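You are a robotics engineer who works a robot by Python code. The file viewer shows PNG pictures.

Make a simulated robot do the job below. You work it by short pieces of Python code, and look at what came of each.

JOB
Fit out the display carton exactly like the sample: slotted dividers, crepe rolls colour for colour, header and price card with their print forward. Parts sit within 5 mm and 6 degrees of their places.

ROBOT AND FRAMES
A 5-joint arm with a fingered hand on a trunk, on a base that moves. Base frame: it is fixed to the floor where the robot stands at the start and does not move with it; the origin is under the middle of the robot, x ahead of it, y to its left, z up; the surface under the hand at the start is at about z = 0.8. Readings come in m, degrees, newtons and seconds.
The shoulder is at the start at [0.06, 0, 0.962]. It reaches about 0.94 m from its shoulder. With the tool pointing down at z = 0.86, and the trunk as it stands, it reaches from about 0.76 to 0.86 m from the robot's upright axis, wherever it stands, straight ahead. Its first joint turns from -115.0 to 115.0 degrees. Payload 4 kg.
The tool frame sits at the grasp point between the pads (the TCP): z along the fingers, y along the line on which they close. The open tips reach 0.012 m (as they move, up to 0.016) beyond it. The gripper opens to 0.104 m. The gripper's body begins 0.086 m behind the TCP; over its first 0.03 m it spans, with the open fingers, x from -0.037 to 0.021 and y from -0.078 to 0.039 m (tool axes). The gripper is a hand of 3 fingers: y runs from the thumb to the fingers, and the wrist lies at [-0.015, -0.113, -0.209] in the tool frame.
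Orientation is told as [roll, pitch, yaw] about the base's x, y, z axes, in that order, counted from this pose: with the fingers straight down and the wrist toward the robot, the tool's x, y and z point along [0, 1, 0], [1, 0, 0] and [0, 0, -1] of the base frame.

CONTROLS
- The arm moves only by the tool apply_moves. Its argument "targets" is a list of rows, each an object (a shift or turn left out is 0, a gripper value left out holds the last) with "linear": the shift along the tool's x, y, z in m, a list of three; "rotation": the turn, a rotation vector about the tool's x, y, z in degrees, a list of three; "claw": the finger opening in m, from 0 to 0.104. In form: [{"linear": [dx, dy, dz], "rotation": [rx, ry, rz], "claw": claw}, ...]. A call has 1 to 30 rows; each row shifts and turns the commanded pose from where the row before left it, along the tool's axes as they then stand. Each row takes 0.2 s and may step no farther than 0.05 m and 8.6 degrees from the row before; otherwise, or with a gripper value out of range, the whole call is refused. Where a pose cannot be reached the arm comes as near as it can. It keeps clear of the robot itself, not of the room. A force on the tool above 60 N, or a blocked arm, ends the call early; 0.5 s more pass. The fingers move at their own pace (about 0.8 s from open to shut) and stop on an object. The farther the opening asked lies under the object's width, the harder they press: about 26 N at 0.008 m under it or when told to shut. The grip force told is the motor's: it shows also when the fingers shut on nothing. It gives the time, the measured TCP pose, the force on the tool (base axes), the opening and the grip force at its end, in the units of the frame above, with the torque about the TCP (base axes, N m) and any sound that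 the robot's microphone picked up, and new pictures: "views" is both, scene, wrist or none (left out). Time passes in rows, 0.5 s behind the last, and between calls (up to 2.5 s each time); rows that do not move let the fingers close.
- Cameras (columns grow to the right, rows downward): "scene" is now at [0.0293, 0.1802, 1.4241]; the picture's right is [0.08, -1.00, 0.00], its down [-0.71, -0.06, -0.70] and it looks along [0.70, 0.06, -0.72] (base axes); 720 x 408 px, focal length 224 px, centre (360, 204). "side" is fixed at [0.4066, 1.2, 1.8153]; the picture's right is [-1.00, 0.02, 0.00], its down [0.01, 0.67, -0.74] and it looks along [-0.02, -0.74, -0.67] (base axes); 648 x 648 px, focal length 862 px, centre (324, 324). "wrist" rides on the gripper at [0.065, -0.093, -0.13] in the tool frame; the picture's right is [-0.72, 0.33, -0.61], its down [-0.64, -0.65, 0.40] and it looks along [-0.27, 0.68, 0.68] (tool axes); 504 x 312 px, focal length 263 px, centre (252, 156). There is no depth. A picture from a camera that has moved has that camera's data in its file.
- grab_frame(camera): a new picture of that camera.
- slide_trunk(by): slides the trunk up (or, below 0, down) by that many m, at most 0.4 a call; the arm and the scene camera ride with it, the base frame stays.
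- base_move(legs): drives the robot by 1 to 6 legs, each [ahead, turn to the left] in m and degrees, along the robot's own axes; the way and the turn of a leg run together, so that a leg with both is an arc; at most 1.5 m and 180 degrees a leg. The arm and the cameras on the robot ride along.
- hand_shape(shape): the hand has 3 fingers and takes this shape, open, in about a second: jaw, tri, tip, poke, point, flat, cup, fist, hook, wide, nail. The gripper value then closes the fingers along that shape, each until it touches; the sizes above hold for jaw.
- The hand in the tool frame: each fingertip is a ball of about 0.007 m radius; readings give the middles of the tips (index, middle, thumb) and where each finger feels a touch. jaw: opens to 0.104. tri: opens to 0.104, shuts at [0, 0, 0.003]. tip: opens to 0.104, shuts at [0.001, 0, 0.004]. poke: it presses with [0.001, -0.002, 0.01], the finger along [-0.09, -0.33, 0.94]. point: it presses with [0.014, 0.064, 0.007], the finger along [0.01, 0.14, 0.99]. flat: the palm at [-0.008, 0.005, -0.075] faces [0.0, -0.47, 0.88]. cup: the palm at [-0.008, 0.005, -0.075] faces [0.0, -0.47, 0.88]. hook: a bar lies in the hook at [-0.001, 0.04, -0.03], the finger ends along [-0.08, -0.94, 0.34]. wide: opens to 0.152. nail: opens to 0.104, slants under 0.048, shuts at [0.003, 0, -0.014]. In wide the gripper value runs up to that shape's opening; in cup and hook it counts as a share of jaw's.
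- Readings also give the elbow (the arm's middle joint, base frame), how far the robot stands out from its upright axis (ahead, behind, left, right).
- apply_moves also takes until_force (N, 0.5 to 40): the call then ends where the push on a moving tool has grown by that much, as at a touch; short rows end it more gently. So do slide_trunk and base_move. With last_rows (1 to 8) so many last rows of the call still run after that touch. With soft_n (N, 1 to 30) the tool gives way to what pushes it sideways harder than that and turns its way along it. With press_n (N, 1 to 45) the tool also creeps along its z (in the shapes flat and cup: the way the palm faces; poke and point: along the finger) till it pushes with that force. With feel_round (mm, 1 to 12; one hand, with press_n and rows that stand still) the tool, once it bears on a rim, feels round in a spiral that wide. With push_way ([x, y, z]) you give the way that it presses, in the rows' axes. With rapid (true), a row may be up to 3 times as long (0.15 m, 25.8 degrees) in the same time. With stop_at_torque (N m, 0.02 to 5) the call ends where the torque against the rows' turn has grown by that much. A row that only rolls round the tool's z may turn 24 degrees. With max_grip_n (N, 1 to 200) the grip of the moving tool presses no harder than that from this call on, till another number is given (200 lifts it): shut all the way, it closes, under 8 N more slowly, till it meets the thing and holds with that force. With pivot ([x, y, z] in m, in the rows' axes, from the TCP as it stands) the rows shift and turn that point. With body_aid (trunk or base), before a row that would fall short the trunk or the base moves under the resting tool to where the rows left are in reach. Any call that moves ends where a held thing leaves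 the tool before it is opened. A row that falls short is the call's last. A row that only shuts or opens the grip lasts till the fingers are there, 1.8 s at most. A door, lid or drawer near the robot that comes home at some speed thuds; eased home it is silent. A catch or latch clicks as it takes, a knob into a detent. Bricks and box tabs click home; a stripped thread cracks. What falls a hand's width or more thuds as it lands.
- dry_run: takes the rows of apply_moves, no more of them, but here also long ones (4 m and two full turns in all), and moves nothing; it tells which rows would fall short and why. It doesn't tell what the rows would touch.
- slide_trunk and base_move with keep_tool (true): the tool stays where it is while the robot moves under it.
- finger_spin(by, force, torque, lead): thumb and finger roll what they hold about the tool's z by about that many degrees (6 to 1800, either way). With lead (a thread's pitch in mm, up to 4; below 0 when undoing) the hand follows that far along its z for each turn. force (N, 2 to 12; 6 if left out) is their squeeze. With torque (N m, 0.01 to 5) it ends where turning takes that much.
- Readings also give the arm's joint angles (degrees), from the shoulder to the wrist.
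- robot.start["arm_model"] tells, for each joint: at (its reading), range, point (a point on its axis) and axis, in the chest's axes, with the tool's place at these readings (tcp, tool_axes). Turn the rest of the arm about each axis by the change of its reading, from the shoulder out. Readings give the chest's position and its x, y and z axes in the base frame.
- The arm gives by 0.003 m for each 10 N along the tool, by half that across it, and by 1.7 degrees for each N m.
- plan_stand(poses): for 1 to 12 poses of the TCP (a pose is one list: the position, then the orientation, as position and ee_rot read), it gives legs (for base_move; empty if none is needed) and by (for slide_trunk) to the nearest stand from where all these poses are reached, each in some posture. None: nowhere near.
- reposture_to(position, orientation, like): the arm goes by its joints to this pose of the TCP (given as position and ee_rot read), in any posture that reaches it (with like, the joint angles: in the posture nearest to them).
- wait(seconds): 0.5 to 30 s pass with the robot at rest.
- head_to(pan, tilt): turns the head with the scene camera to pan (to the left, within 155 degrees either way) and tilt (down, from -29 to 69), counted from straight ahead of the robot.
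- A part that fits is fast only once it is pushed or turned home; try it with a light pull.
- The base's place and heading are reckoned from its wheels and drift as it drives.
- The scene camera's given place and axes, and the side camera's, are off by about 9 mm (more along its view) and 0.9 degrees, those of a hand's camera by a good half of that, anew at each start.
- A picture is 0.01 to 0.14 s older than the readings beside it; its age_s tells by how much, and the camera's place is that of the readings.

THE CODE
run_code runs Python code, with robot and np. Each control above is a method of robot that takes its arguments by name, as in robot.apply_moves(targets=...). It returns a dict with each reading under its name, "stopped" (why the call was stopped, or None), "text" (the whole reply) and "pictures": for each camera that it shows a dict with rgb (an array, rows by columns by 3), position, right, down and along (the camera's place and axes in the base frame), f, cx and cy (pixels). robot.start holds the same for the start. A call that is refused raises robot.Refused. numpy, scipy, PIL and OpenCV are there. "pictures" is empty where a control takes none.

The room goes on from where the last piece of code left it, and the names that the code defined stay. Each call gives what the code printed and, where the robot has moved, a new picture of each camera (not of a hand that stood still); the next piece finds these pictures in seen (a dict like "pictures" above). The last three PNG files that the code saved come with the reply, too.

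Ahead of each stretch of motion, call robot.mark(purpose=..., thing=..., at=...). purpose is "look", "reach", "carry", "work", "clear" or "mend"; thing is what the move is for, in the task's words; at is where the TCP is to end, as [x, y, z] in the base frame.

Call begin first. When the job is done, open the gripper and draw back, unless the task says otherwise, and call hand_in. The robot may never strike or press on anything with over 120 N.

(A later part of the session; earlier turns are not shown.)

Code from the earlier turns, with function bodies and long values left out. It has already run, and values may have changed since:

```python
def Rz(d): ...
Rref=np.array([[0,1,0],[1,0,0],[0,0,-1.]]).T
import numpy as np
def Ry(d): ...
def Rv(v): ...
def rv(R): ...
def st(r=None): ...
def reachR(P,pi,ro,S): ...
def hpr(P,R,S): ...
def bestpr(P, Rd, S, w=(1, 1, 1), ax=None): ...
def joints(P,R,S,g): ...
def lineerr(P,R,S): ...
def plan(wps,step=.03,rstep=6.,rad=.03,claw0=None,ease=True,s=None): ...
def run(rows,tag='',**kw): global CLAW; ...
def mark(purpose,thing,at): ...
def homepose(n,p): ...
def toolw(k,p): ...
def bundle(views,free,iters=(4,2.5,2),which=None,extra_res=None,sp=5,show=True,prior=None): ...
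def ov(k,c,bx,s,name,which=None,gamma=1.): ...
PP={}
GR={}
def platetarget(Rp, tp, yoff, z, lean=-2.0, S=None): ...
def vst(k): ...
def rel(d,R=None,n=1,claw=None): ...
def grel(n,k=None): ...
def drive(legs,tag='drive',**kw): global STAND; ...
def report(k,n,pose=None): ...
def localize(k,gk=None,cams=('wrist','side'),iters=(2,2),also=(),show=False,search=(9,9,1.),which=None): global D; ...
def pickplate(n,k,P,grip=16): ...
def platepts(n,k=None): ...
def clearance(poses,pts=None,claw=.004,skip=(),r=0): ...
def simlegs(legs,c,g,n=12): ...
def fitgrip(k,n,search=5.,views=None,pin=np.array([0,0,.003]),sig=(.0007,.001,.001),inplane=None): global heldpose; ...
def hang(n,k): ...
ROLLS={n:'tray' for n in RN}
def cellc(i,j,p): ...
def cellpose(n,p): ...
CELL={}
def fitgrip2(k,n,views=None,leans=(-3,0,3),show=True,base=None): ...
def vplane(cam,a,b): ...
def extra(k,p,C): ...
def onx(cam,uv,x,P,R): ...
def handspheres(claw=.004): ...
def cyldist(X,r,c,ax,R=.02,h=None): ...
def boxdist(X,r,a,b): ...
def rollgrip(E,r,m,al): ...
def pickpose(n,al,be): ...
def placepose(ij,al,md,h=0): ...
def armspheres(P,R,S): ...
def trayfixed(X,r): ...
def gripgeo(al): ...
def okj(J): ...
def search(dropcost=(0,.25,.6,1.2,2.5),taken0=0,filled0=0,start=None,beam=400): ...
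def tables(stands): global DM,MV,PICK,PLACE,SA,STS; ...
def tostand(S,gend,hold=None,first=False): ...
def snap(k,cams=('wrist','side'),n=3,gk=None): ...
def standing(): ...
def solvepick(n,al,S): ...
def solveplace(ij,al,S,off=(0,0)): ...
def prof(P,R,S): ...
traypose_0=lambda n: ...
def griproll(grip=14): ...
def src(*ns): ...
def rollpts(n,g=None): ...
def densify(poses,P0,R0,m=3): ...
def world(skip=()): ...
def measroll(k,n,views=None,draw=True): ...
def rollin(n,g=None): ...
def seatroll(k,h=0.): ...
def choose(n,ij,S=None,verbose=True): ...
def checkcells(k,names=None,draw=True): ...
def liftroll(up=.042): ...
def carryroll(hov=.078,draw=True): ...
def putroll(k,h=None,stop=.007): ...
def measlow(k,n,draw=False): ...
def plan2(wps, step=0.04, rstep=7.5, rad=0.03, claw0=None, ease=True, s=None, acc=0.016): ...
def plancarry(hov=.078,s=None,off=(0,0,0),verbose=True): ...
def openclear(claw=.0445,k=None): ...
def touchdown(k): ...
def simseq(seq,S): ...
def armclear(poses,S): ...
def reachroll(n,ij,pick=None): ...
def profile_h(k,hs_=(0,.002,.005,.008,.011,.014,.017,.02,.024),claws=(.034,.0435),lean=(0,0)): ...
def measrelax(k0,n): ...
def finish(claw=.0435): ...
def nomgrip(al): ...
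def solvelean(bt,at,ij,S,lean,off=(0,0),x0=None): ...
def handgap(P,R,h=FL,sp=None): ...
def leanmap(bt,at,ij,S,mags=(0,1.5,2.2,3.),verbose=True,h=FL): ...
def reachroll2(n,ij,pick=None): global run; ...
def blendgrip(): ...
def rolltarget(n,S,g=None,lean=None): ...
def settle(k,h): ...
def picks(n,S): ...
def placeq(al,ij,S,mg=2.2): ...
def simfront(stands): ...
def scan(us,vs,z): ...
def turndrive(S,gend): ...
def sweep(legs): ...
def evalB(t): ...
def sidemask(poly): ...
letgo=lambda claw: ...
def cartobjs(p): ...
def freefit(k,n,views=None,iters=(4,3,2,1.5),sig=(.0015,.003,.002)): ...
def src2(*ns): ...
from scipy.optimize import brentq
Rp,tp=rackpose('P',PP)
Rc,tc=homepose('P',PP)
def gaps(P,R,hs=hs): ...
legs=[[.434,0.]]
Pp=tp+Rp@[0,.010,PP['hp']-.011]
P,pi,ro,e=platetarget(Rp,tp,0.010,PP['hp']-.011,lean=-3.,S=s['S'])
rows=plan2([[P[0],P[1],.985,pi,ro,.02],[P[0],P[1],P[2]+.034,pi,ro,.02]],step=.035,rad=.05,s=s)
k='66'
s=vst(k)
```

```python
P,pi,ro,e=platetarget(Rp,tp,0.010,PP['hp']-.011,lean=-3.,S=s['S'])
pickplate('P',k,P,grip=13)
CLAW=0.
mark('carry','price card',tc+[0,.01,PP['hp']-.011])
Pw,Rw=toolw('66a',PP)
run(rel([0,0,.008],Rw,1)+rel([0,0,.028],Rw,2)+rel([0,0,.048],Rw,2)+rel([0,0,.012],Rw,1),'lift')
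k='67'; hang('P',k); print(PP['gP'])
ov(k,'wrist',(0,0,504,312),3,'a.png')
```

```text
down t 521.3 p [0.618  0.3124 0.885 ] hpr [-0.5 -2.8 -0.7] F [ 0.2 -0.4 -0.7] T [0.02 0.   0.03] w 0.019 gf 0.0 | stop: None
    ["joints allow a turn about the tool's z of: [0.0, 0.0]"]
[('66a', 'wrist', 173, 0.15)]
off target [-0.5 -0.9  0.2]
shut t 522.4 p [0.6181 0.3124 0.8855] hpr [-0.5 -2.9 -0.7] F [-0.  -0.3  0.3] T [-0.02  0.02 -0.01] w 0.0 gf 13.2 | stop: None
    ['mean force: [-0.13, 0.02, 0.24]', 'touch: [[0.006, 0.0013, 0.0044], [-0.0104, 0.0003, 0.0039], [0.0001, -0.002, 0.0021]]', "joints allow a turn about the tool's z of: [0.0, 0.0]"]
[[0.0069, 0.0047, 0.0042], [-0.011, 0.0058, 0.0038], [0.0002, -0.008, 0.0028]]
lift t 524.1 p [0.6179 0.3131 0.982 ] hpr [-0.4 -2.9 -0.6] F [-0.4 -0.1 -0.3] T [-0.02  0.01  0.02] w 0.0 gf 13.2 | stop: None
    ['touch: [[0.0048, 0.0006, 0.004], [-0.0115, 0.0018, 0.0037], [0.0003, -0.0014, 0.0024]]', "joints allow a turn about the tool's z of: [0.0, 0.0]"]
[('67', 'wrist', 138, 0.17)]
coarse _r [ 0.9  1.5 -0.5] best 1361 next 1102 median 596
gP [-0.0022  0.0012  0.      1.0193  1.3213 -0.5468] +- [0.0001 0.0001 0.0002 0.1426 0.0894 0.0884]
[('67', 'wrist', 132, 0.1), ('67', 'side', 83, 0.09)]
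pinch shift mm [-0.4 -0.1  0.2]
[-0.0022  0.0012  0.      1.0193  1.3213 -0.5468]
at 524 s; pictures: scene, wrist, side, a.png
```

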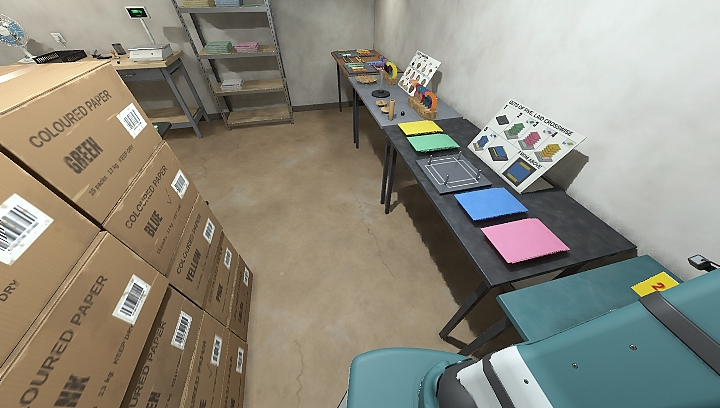

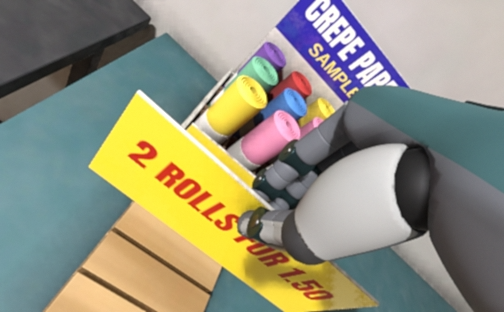

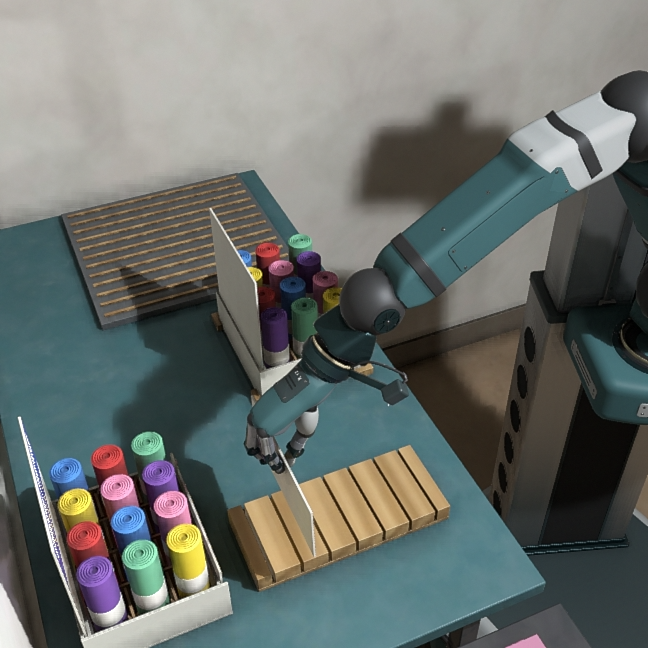

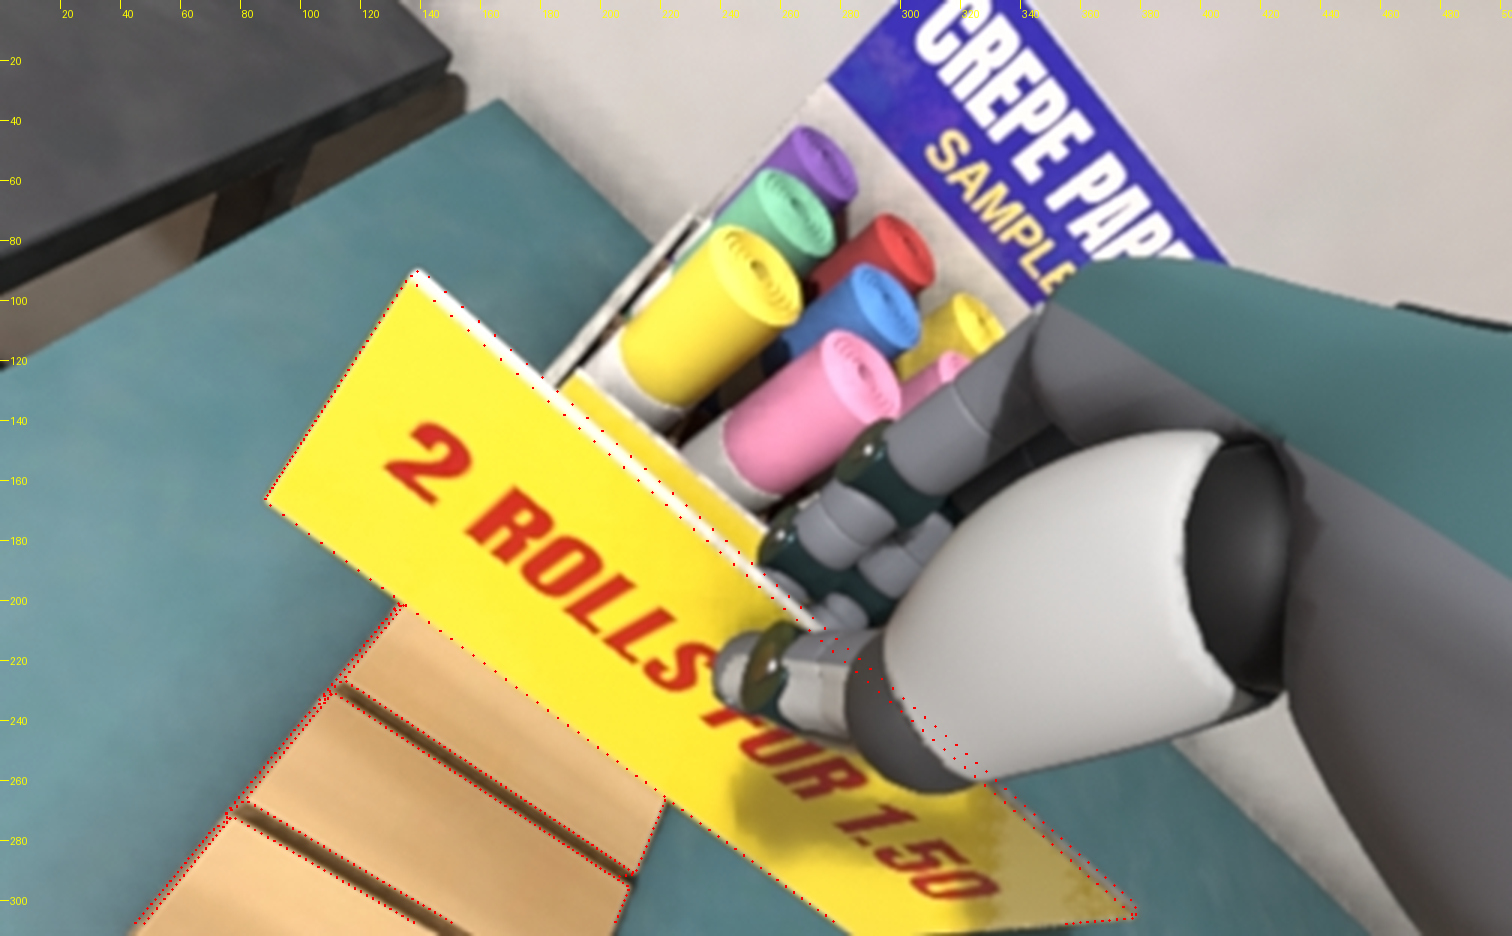

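```python
s=vst(k); dirn=np.array([np.cos(np.radians(s['g'])),np.sin(np.radians(s['g'])),0])
def cardtool(hl,cl,zb,uo=0.,g=None,vo=0.):
    # hand lean hl (as card-aligned lean), card lean cl, card foot centre at height zb over home and uo ahead
    Rg,tg=grel('P') if g is None else (GR['P'][0]@Rv(g[3:]),GR['P'][1]+GR['P'][0]@g[:3])
    q=Rg.T@(np.array([0,-.001,.003])-tg)       # pinch point in the card
    pin=tc+Rc@[uo,vo,zb]+Rc@Ry(cl)@q; R=Rc@Ry(hl)@Rg.T
    return pin-R@[0,-.001,.003],R
for g in (PP['gP'],np.array([-.0022,.0012,0,0,1.3,-4.4])):
    for hl,cl,zb in ((-14,-14,.025),(-18,-8,.018),(-25,-4,.006)):
        P,R=cardtool(hl,cl,zb,g=g)
        L=brentq(lambda L:lineerr(P,R,s['S']+L*dirn),-.6,-.2); S=s['S']+L*dirn
        print(hl,cl,round(L,4),S,P,np.round(hpr(P,R,S),1),joints(P,R,S,s['g']).round(0),(gaps(P,R).min()*1e3).round(1),gaps(P,R).argmin())
```

```text
-14 -14 -0.3757 [-0.1048 -0.0523  1.0402] [ 0.3638 -0.0466  0.9028] [ -1.  -18.3  -2. ] [ 72.  11. 142. -29.  -2.   0.] 4.2 17
-18 -8 -0.3759 [-0.1048 -0.0526  1.0402] [ 0.3711 -0.0467  0.8974] [ -1.  -22.3  -1.9] [ 72.  14. 143. -36.  -2.   0.] 1.0 17
-25 -4 -0.3763 [-0.105  -0.0529  1.0402] [ 0.3757 -0.0467  0.8859] [ -0.9 -29.3  -1.8] [ 72.  20. 145. -51.  -2.   0.] 1.4 17
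-14 -14 -0.4122 [-0.1165 -0.0869  1.0402] [ 0.3633 -0.0479  0.9029] [  3.  -18.2  -2. ] [ 68.  13. 140. -28.  -2.   0.] 4.2 17
-18 -8 -0.4111 [-0.1161 -0.0859  1.0402] [ 0.3706 -0.048   0.8975] [  2.9 -22.2  -2.2] [ 68.  15. 141. -35.  -2.   0.] 1.0 17
-25 -4 -0.4094 [-0.1156 -0.0843  1.0402] [ 0.3752 -0.048   0.8861] [  2.7 -29.2  -2.6] [ 69.  21. 143. -50.  -3.   0.] 1.4 17
at 524 s; pictures: none, as the robot has not moved
```

```python
Pq=np.array([.338,-.047,1.045])+.39*dirn
rows=plan2([[*Pq,-18.3,-1.9,0.]],step=.03,rstep=4,s=s,acc=.012); print(len(rows),plan.bad,plan.J[-1])
clearance(plan.poses,platepts('P'))
run(rows,'draw in')
k='68'; snap(k)
wh=tuple(['C','B','R','H'])
bundle([(k,'wrist')],['e'+k],iters=(3,2),which=wh,prior={'e'+k:(np.zeros(6),np.array([.0015]*3+[.1]*3))},show=False); print(PP['e'+k])
fitgrip(k,'P',search=5)
ov(k,'wrist',(0,0,504,312),3,'a.png')
```

```text
8 False [ 70.6769 -12.7784 137.4456   0.0328  -1.8999   0.3219]
clear: hand (0.0856, 'sample', 16, 0) part (0.078, 'B1', 20, 0) of 8
draw in t 526.2 p [0.463  0.3219 1.0443] hpr [  0.4 -18.   -2.1] F [-0.1  0.   0.3] T [0.03 0.04 0.  ] w 0.0 gf 13.1 | stop: None
    ['touch: [[0.0048, 0.0007, 0.0038], [-0.0108, 0.0009, 0.0024], [0.0, -0.0022, 0.0033]]', "joints allow a turn about the tool's z of: [0.0, 0.0]"]
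[('68', 'wrist', 182, 0.2)]
[-0.     -0.0004 -0.0001  0.001  -0.0074 -0.0265]
coarse _r [0. 1. 0.] best 1528 next 1295 median 820
gP [-0.0028  0.0013  0.0003  1.2026  1.7719 -0.5347] +- [0.0001 0.0001 0.0001 0.0809 0.0856 0.0596]
[('68', 'wrist', 138, 0.13), ('68', 'side', 130, 0.18)]
pinch shift mm [-0.5 -0.2  0.5]
at 526 s; pictures: scene, wrist, side, a.png
```

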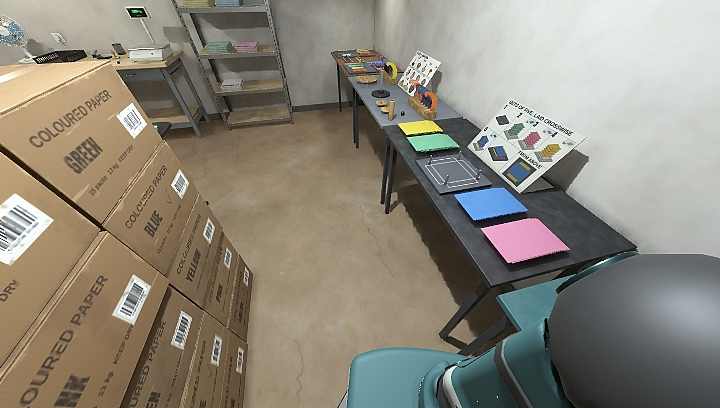

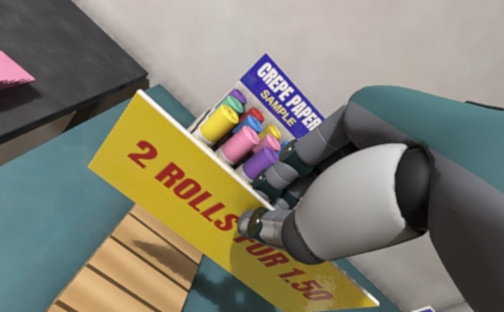

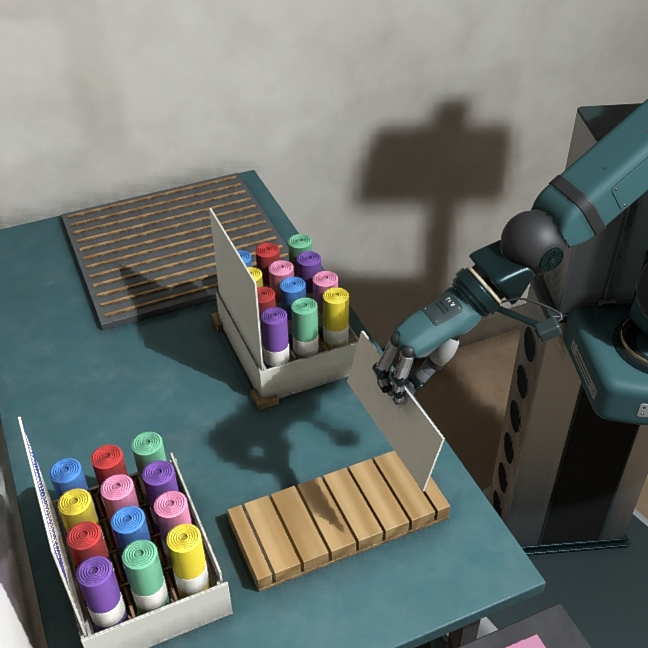

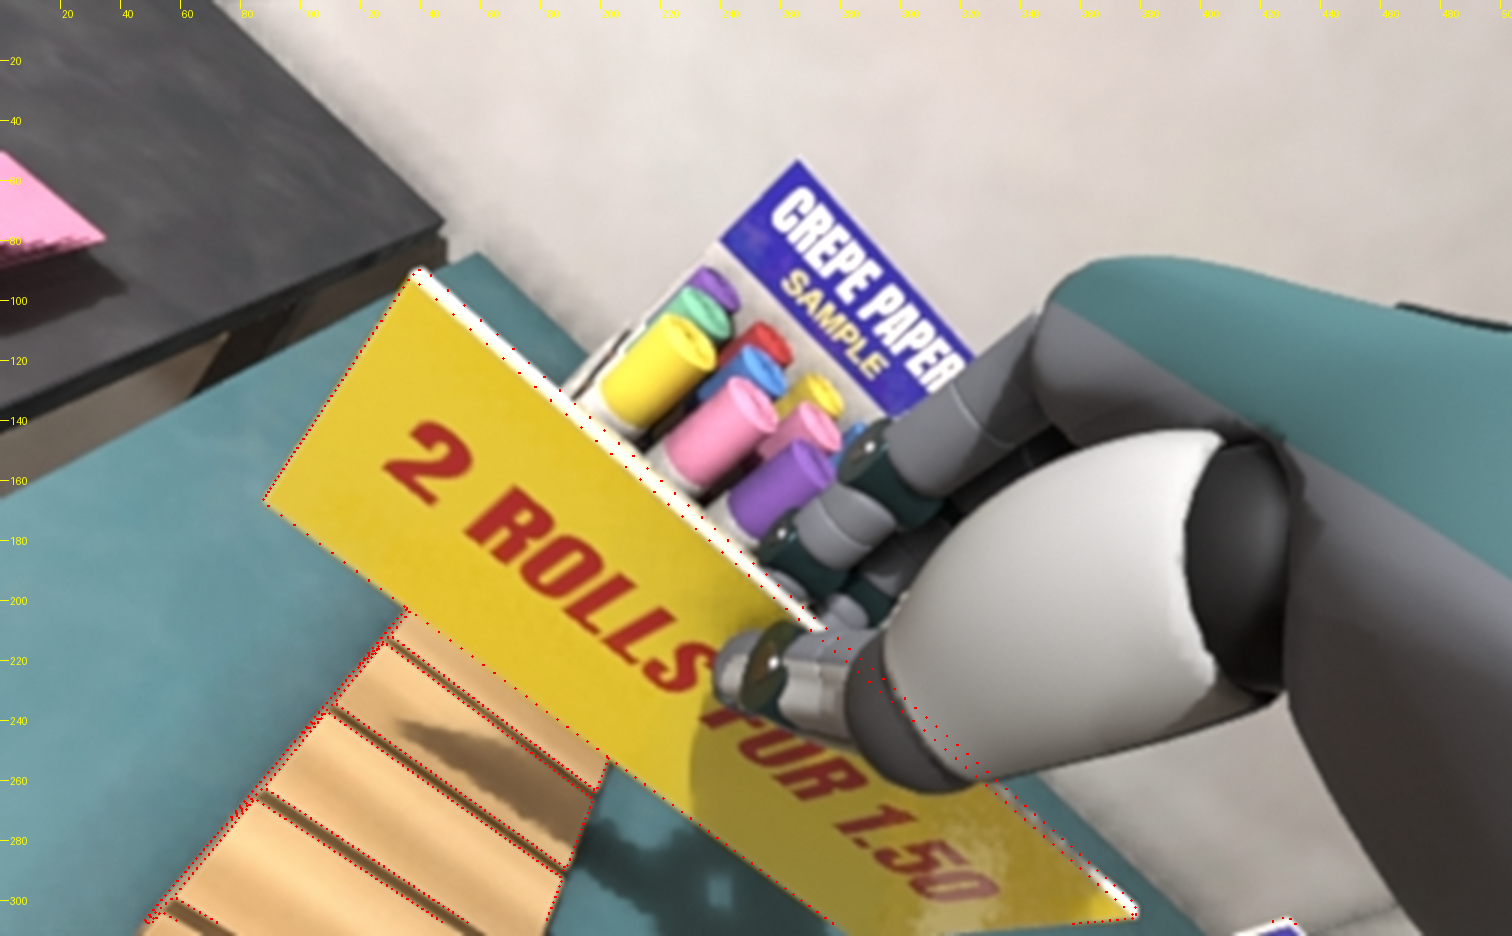

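```python
s=vst(k); s0=st(); print(s['S'],s0['S'],[ (j['range']) for j in robot.start['arm_model']['joints']] if 'joints' in robot.start['arm_model'] else robot.start['arm_model'])
def endS(L,t):
    c,g=simlegs([[L,t]],s0['c'],s0['g'])[-1]
    return np.r_[c[:2]+.06*np.array([np.cos(np.radians(g)),np.sin(np.radians(g))]),s0['S'][2]],g
for t in (0,-5,-8):
    P,R=cardtool(-22,-6,.012)
    L=brentq(lambda L:lineerr(P,R,endS(L,t)[0]),-.6,-.2); S,g=endS(L,t)
    P,R=cardtool(-25,-4,.006)
    print(t,round(L,4),S,g,joints(P,R,S,g).round(0))
    clearance(sweep([[L,t]]),platepts('P'))
```

```text
[0.0155 0.3033 1.0402] [0.0155 0.3036 1.0402] {'at': [-35.08, 20.74, 0.0, 81.31, 0.0, 40.94, 0.57], 'range': [[-112.0, 112.0], [-18.0, 155.0], [0.0, 0.0], [2.0, 147.0], [0.0, 0.0], [-115.0, 115.0], [-172.0, 172.0]], 'point': [[0.06, -0.0001, -0.0999], [0.06, -0.0002, 0.0001], [0.0895, 0.0205, 0.0953], [0.1869, 0.089, 0.3042], [0.2841, 0.1572, 0.3171], [0.4771, 0.2928, 0.2667], [0.5116, 0.317, 0.2108]], 'axis': [[0.0, 0.0002, -1.0], [-0.5747, 0.8184, 0.0001], [0.0, 0.0, 0.0], [-0.5747, 0.8184, 0.0001], [0.0, 0.0, 0.0], [-0.5747, 0.8184, 0.0001], [0.4926, 0.346, -0.7985]], 'slides': [False, False, False, False, False, False, False], 'tcp': [0.5612, 0.3707, 0.0576], 'tool_axes': [[-0.5682, 0.8229, 0.0061], [0.8229, 0.5682, 0.0002], [-0.0033, 0.0051, -1.0]]}
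0 -0.3745 [-0.1044 -0.0513  1.0402] 71.32860470544567 [ 72.  20. 145. -52.  -2.   0.]
clear: hand (9, None, None, 0) part (0.0183, 'RF2', 0, 4) of 11
-5 -0.3783 [-0.1162 -0.051   1.0402] 66.32860470544567 [ 67.  21. 143. -51.  -2.   0.]
clear: hand (9, None, None, 0) part (0.0183, 'RF2', 0, 4) of 11
-8 -0.3809 [-0.1235 -0.0509  1.0402] 63.32860470544567 [ 64.  22. 142. -50.  -2.   0.]
clear: hand (9, None, None, 0) part (0.0183, 'RF2', 0, 4) of 11
at 526 s; pictures: none, as the robot has not moved
```

```python
P,R=cardtool(-22,-6,.012)
L=brentq(lambda L:lineerr(P,R,endS(L,-6.)[0]),-.6,-.2); print(L,endS(L,-6.))
drive([[float(L),-6.]])
k='69'; snap(k); localize(k,which=('C','B','R','H','Y'))
fitgrip(k,'P',search=5)
s=vst(k); print(s['S'],s['g'],s['p'])
for hl,cl,zb in ((-14,-14,.025),(-25,-4,.006)):
    P,R=cardtool(hl,cl,zb); print(lineerr(P,R,s['S']))
ov(k,'wrist',(0,0,504,312),3,'a.png')
```

```text
-0.3791839415960002 (array([-0.1186, -0.051 ,  1.0402]), np.float64(65.32860470544567))
drive t 528.8 p [ 0.3263 -0.0829  1.0453] hpr [ -5.2 -17.9  -1.9] F [0.1 0.4 0.8] T [-0.03 -0.04 -0.01] w 0.0 gf 12.7 | stop: None
    ['touch: [[0.0045, 0.0009, 0.0045], [-0.0108, 0.0009, 0.0041], [-0.0009, -0.0024, 0.0026]]']
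   base [-0.1445 -0.1106  1.0399] 65.4
coarse e69 [0.0015 0.0037 0.    ] best 3971 next 3646 median 2475
[('69', 'wrist', 448, 0.22), ('69', 'side', 961, 0.17)]
D [ 0.0141  0.0014 -0.7789] e [0.  0.  0.2] 
coarse _r [0.5 0.5 0.5] best 1312 next 1117 median 694
gP [-0.003   0.0021 -0.0002  1.9507  2.0473 -0.0438] +- [0.0001 0.0002 0.0002 0.1345 0.0972 0.0783]
[('69', 'wrist', 136, 0.1), ('69', 'side', 81, 0.23)]
pinch shift mm [-0.4 -0.4  0.1]
[-0.1181 -0.0521  1.0399] 65.45153676128041 [ 0.3275 -0.0785  1.0447]
-0.011283631226646459
-0.009735092396350656
at 529 s; pictures: scene, wrist, side, a.png
```

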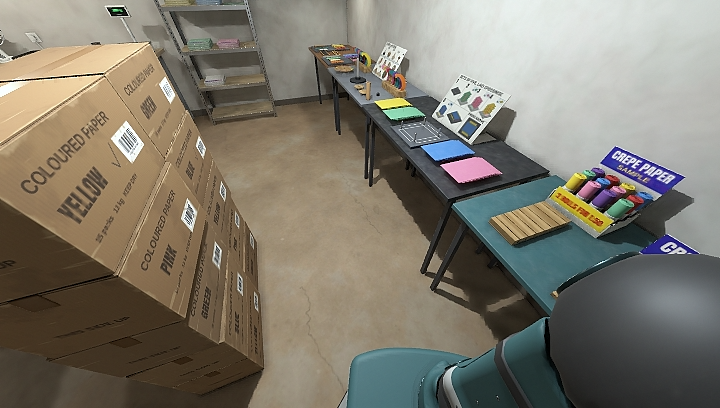

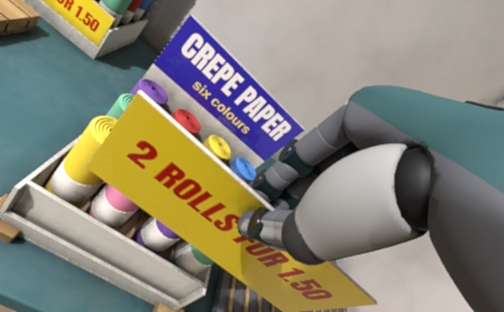

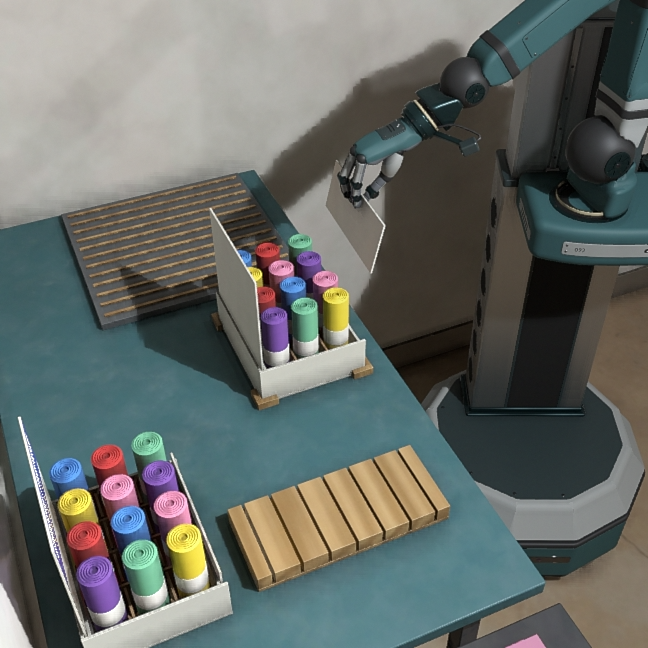

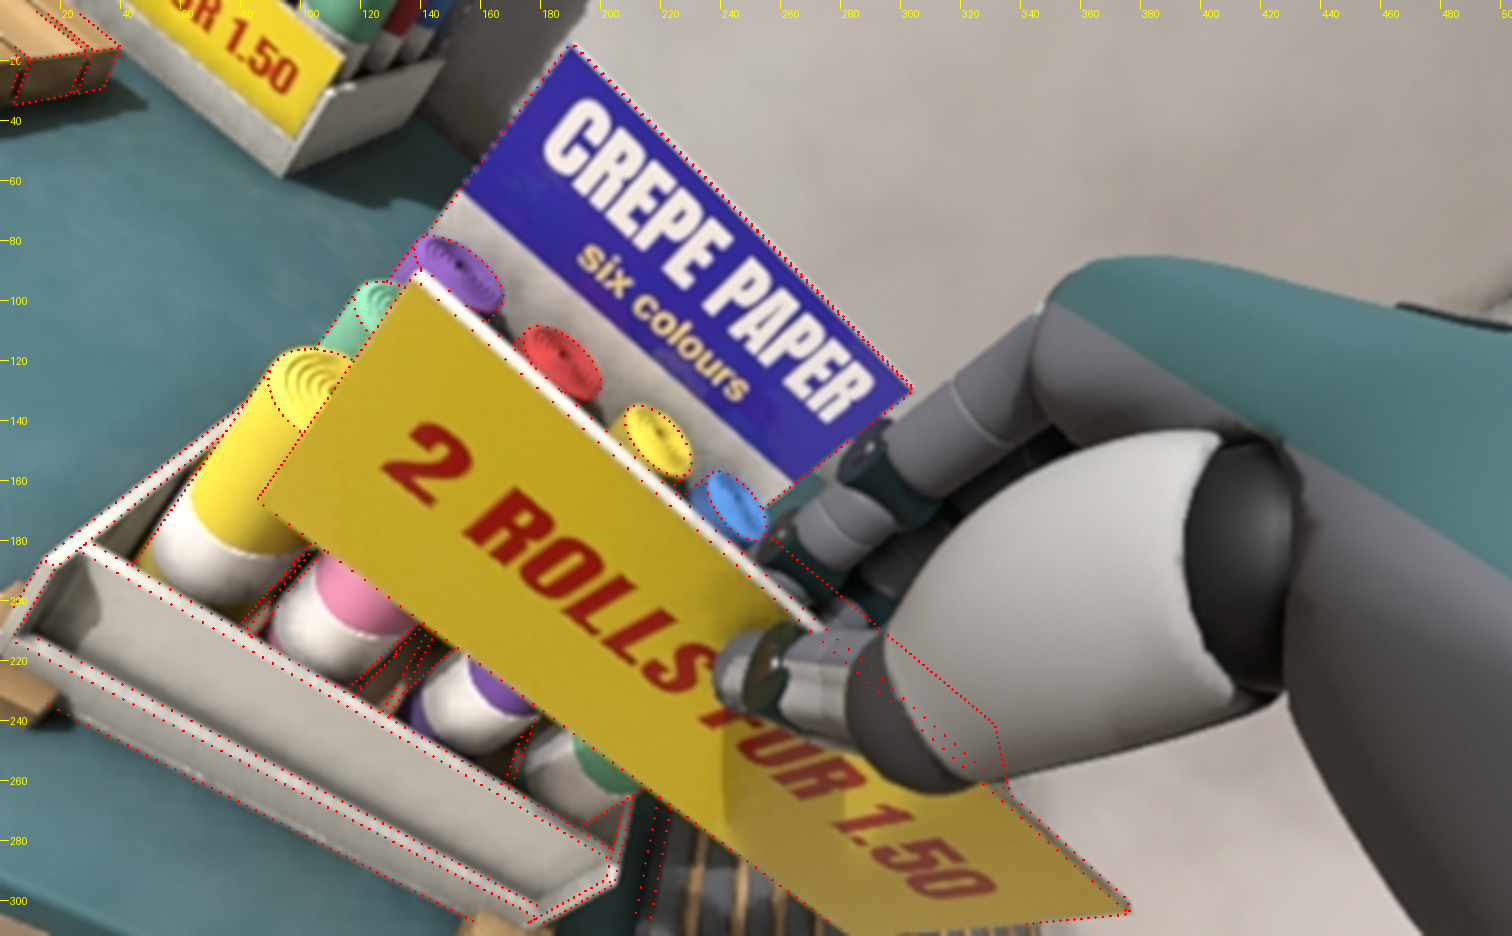

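```python
def solve(hl,cl,zb,uo,S,w=(1,1,1),vo=0.,show=True):
    P0,R0_=cardtool(hl,cl,zb,uo,vo=vo); Rg,tg=grel('P'); ax=Rc@Ry(hl); P=P0.copy()
    foot=P0+R0_@tg
    for i in range(3):
        pi,ro,e=bestpr(P,R0_,S,w=w,ax=Rc); R=reachR(P,pi,ro,S); P=foot-R@tg
    if show: print(P,round(pi,2),round(ro,2),e.round(2),joints(P,R,S,st()['g']).round(0),'gap',(gaps(P,R).min()*1e3).round(1))
    return P,pi,ro
P,pi,ro=solve(-14,-14,.031,-.013,s['S'])
rows=plan2([[P[0]-.008,P[1],.97,pi,ro,0.],[*P,pi,ro,0.]],step=.03,rstep=4,s=s,acc=.012,rad=.04); print(len(rows),plan.bad,plan.J[-1])
clearance(plan.poses,platepts('P'))
run(rows,'hover pocket')
k='70'; snap(k)
wh=tuple(['C','B','R','H'])
bundle([(k,'wrist'),(k,'side')],['e'+k],iters=(3,2),which=wh,prior={'e'+k:(np.zeros(6),np.array([.0015]*3+[.1]*3))},show=False); print(PP['e'+k])
fitgrip(k,'P',search=4); report(k,'P')
ov(k,'wrist',(0,0,504,312),3,'a.png'); ov(k,'side',(270,240,420,400),6,'b.png')
```

```text
[ 0.3506 -0.0472  0.909 ] -19.05 -2.19 [ 0.58 -0.01  0.76] [ 67.  10. 142. -29.  -2.   0.] gap 15.3
7 False [ 66.5195  10.0893 142.3941 -28.5349  -2.1924   0.2949]
clear: hand (0.0155, 'RF1', 17, 6) part (0.0058, 'Cs-1', 0, 6) of 7
hover pocket t 530.5 p [ 0.3512 -0.0468  0.9078] hpr [ -1.  -18.8  -2.2] F [ 0.1  0.5 -0.2] T [-0.03 -0.02 -0.01] w 0.0 gf 12.9 | stop: None
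    ['touch: [[0.0051, 0.0014, 0.0045], [-0.0115, 0.0014, 0.0043], [-0.0011, -0.0021, 0.0038]]', "joints allow a turn about the tool's z of: [0.0, 0.0]"]
[('70', 'wrist', 207, 0.22), ('70', 'side', 860, 0.16)]
[-0.0009  0.     -0.     -0.0282 -0.0444  0.0798]
coarse _r [-0.4  1.   0. ] best 1141 next 1048 median 742
gP [-0.0039  0.002   0.0002  1.741   2.816   0.1866] +- [0.0001 0.0001 0.0003 0.1568 0.1249 0.1052]
[('70', 'wrist', 135, 0.11), ('70', 'side', 58, 0.44)]
pinch shift mm [-0.3 -0.2  0.3]
P rel home mm [-14.5   0.8  29.8] deg [  0.35 -13.07   1.04] ends [array([-16.4,   0.8,  30.2]), array([-12.5,   0.8,  29.4])]
at 531 s; pictures: scene, wrist, side, a.png, b.png
```

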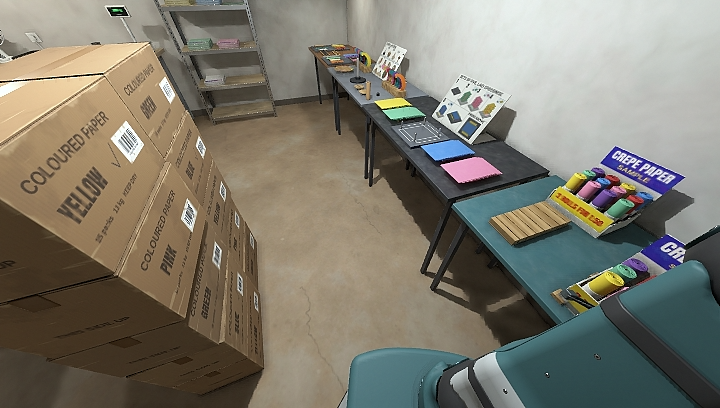

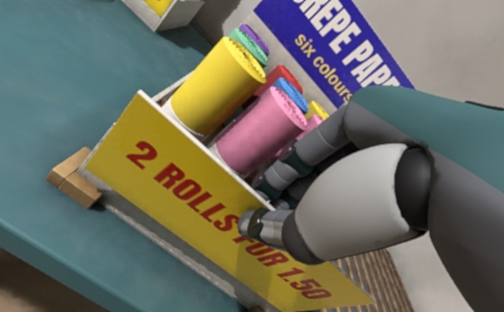

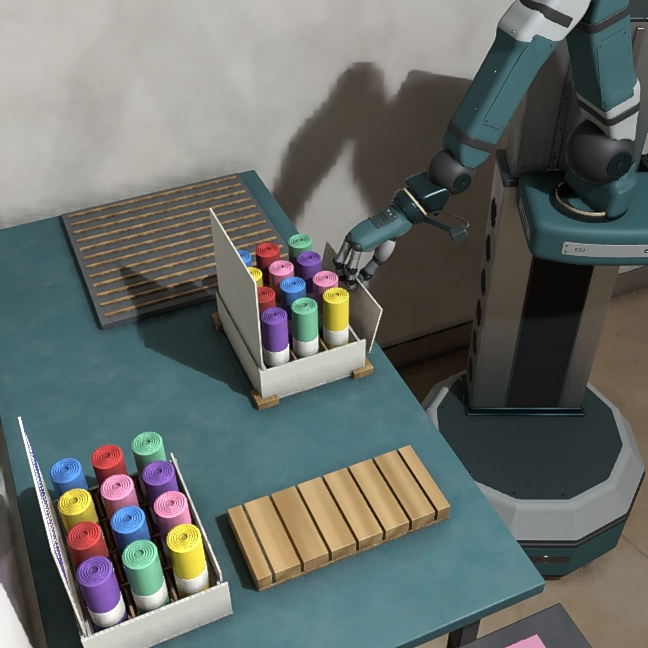

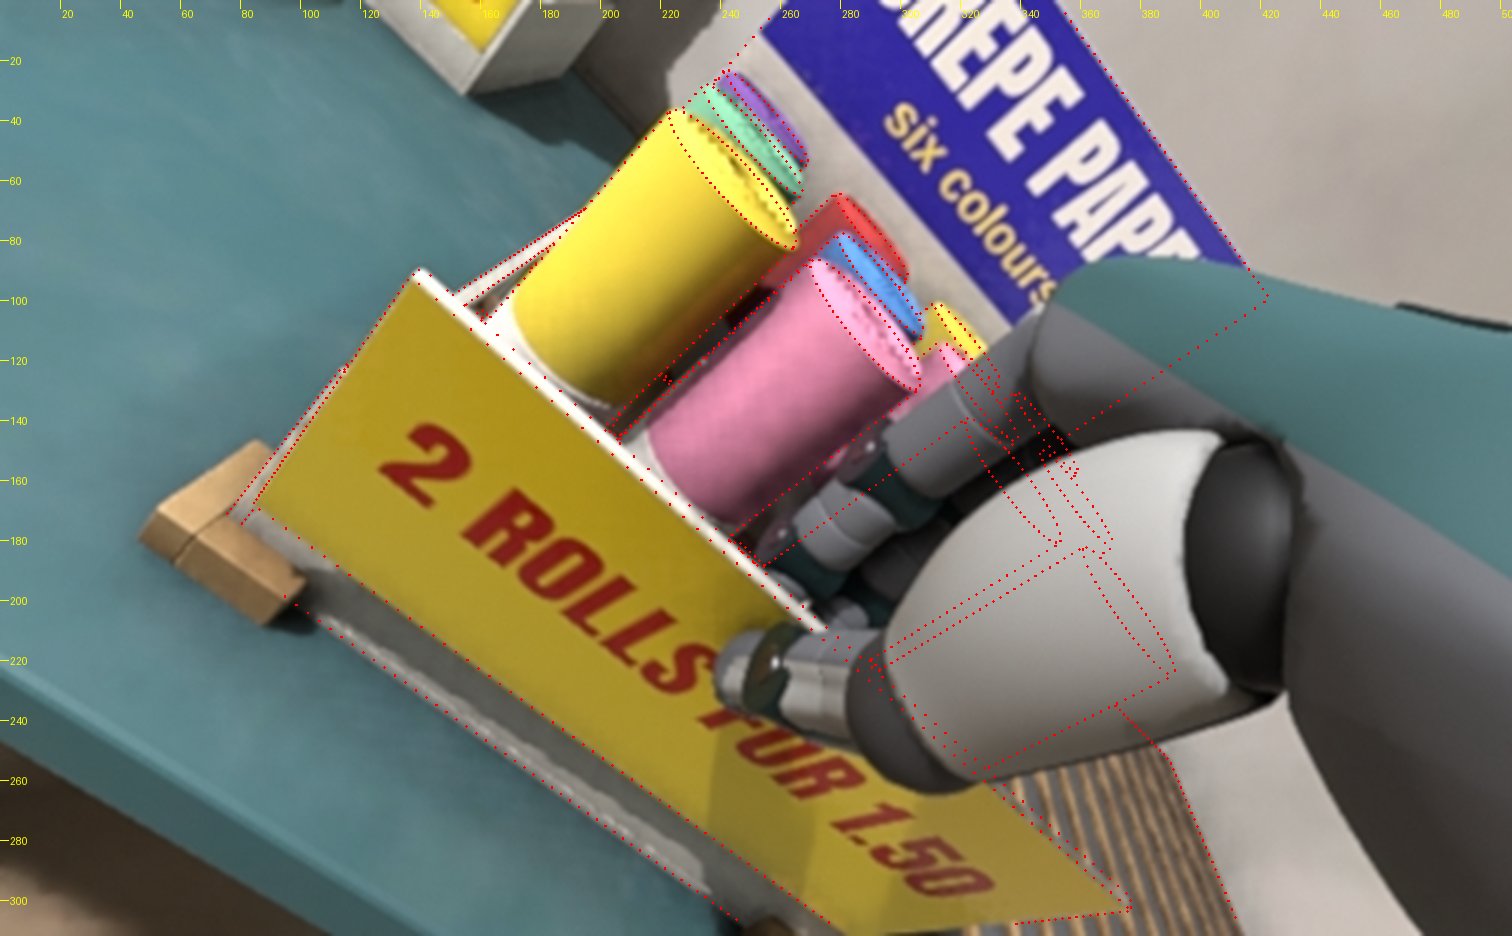

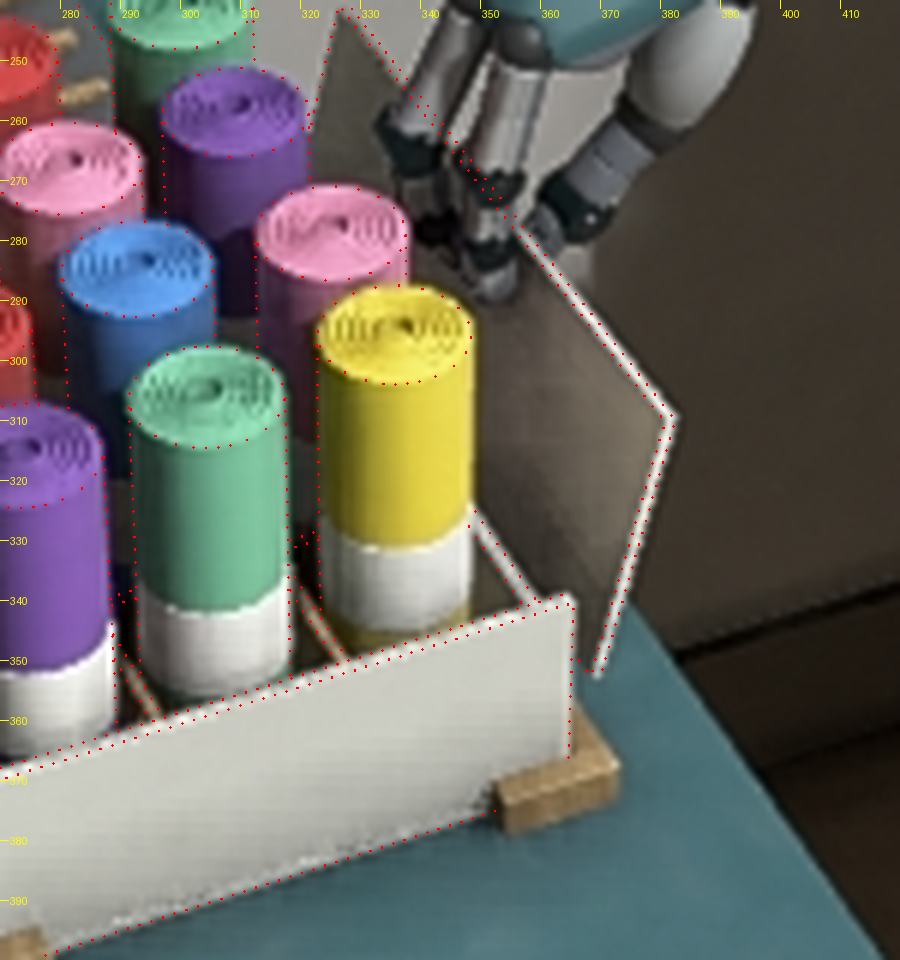

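```python
s=vst(k)
Rg0,tg0=grel('P'); G0=PP['gP'].copy()
def wp(hl,cl,zb,uo,S,ro,vo=0.,show=True):
    # pinch point where the card (lean cl, foot at uo,zb) needs it; hand leaning hl
    P0,R0_=cardtool(hl,cl,zb,uo,g=G0,vo=vo); pin=P0+R0_@[0,-.001,.003]
    pi=hpr(P0,R0_,S)[1]; R=reachR(P0,pi,ro,S); P=pin-R@[0,-.001,.003]
    e=rv(Rc.T@R@R0_.T@Rc)
    if show: print((hl,cl,zb),P,round(pi,2),e.round(2),joints(P,R,S,st()['g']).round(0),'gap',(gaps(P,R).min()*1e3).round(1),gaps(P,R).argmin())
    return [*P,pi,ro,0.]
print(hpr(s['p'],s['R'],s['S']),s['p'])
for ro in (-2.2,-1.6):
  for a in ((-13,-13,.027,-.002),(-15,-10,.024,.0005),(-19,-7,.021,.0005),(-22,-5.5,.014,.0005),(-24,-4,.007,.0005)): wp(*a,s['S'],ro)
```

```text
(np.float64(-0.9791497370303522), np.float64(-18.884715830042143), np.float64(-2.312115846874402)) [ 0.3503 -0.0463  0.9078]
(-13, -13, 0.027) [ 0.363  -0.0465  0.9049] -18.81 [0.32 0.01 1.  ] [ 66.  12. 140. -28.  -2.   0.] gap 5.3 17
(-15, -10, 0.024) [ 0.3691 -0.0465  0.9027] -20.81 [0.26 0.01 1.02] [ 66.  14. 140. -32.  -2.   0.] gap 1.8 17
(-19, -7, 0.021) [ 0.3726 -0.0465  0.9003] -24.81 [0.14 0.01 1.04] [ 66.  16. 142. -39.  -2.   0.] gap 1.4 17
(-22, -5.5, 0.014) [ 0.3744 -0.0465  0.8936] -27.81 [0.04 0.01 1.05] [ 66.  19. 143. -46.  -2.   0.] gap 1.8 17
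(-24, -4, 0.007) [ 0.3762 -0.0466  0.8867] -29.81 [-0.02  0.01  1.05] [ 66.  21. 143. -51.  -2.   0.] gap 1.2 2
(-13, -13, 0.027) [ 0.363  -0.0465  0.9049] -18.81 [ 0.82 -0.    0.62] [ 66.  12. 140. -28.  -2.   0.] gap 5.0 17
(-15, -10, 0.024) [ 0.3691 -0.0466  0.9027] -20.81 [ 0.77 -0.    0.65] [ 66.  14. 140. -32.  -2.   0.] gap 1.5 17
(-19, -7, 0.021) [ 0.3726 -0.0466  0.9003] -24.81 [ 0.67 -0.    0.71] [ 66.  16. 142. -39.  -2.   0.] gap 1.1 17
(-22, -5.5, 0.014) [ 0.3744 -0.0466  0.8936] -27.81 [ 0.59 -0.    0.75] [ 66.  19. 143. -46.  -2.   0.] gap 1.5 17
(-24, -4, 0.007) [ 0.3762 -0.0466  0.8867] -29.81 [ 0.53 -0.    0.77] [ 66.  21. 143. -51.  -2.   0.] gap 1.3 2
at 531 s; pictures: none, as the robot has not moved
```

```python
W_=[wp(*a,s['S'],-1.6,vo=-.0007) for a in ((-13,-13,.027,-.002),(-15,-11,.025,.0005))]
rows=plan2(W_,step=.004,rstep=1.5,s=s,rad=.005); print(len(rows),plan.bad)
run(rows,'foot to wall',until_force=2.5)
k='71'; snap(k)
def meas(k,search=4):
    bundle([(k,'wrist'),(k,'side')],['e'+k],iters=(3,2),which=('C','B','R','H'),prior={'e'+k:(np.zeros(6),np.array([.0015]*3+[.1]*3))},show=False); print(PP['e'+k])
    fitgrip(k,'P',search=search,inplane=2,sig=(.001,.0015,.0015)); report(k,'P'); P_,R_=toolw(k,PP); print('gap to rolls',(gaps(P_,R_).min()*1e3).round(1),gaps(P_,R_).argmin())
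    ov(k,'wrist',(40,0,400,312),4,'a.png',gamma=.8); ov(k,'side',(270,240,420,400),6,'b.png')
meas(k)
```

```text
(-13, -13, 0.027) [ 0.363  -0.0472  0.9049] -18.81 [ 0.82 -0.01  0.53] [ 67.  12. 140. -28.  -2.   0.] gap 4.6 17
(-15, -11, 0.025) [ 0.3679 -0.0473  0.9035] -20.81 [ 0.77 -0.01  0.57] [ 67.  13. 140. -32.  -2.   0.] gap 1.9 17
5 False
foot to wall t 532.0 p [ 0.37   -0.0481  0.9049] hpr [ -1.2 -20.8  -1.7] F [-0.4 -0.4 -0.2] T [-0.02  0.03  0.01] w 0.0 gf 12.6 | stop: None
    ['touch: [[0.005, 0.0009, 0.0032], [-0.011, 0.0016, 0.0038], [-0.0012, -0.002, 0.0028]]', "joints allow a turn about the tool's z of: [0.0, 0.0]"]
[('71', 'wrist', 295, 0.21), ('71', 'side', 844, 0.16)]
[-0.0019 -0.0001 -0.0006 -0.0125 -0.0133  0.0798]
coarse _r [ 0.   4.  -0.5] best 791 next 781 median 534
gP [-0.0094  0.0018  0.0007  1.7818  7.2988 -0.111 ] +- [0.0002 0.0001 0.0003 0.1924 0.1919 0.1573]
[('71', 'wrist', 136, 0.19), ('71', 'side', 38, 1.56)]
pinch shift mm [-0.1 -0.4  0.4]
P rel home mm [-0.  -1.  25.4] deg [  0.81 -10.57   0.16] ends [array([-0.4, -1. , 26.8]), array([ 0.4, -0.9, 24. ])]
gap to rolls 1.4 17
at 532 s; pictures: scene, wrist, side, a.png, b.png
```

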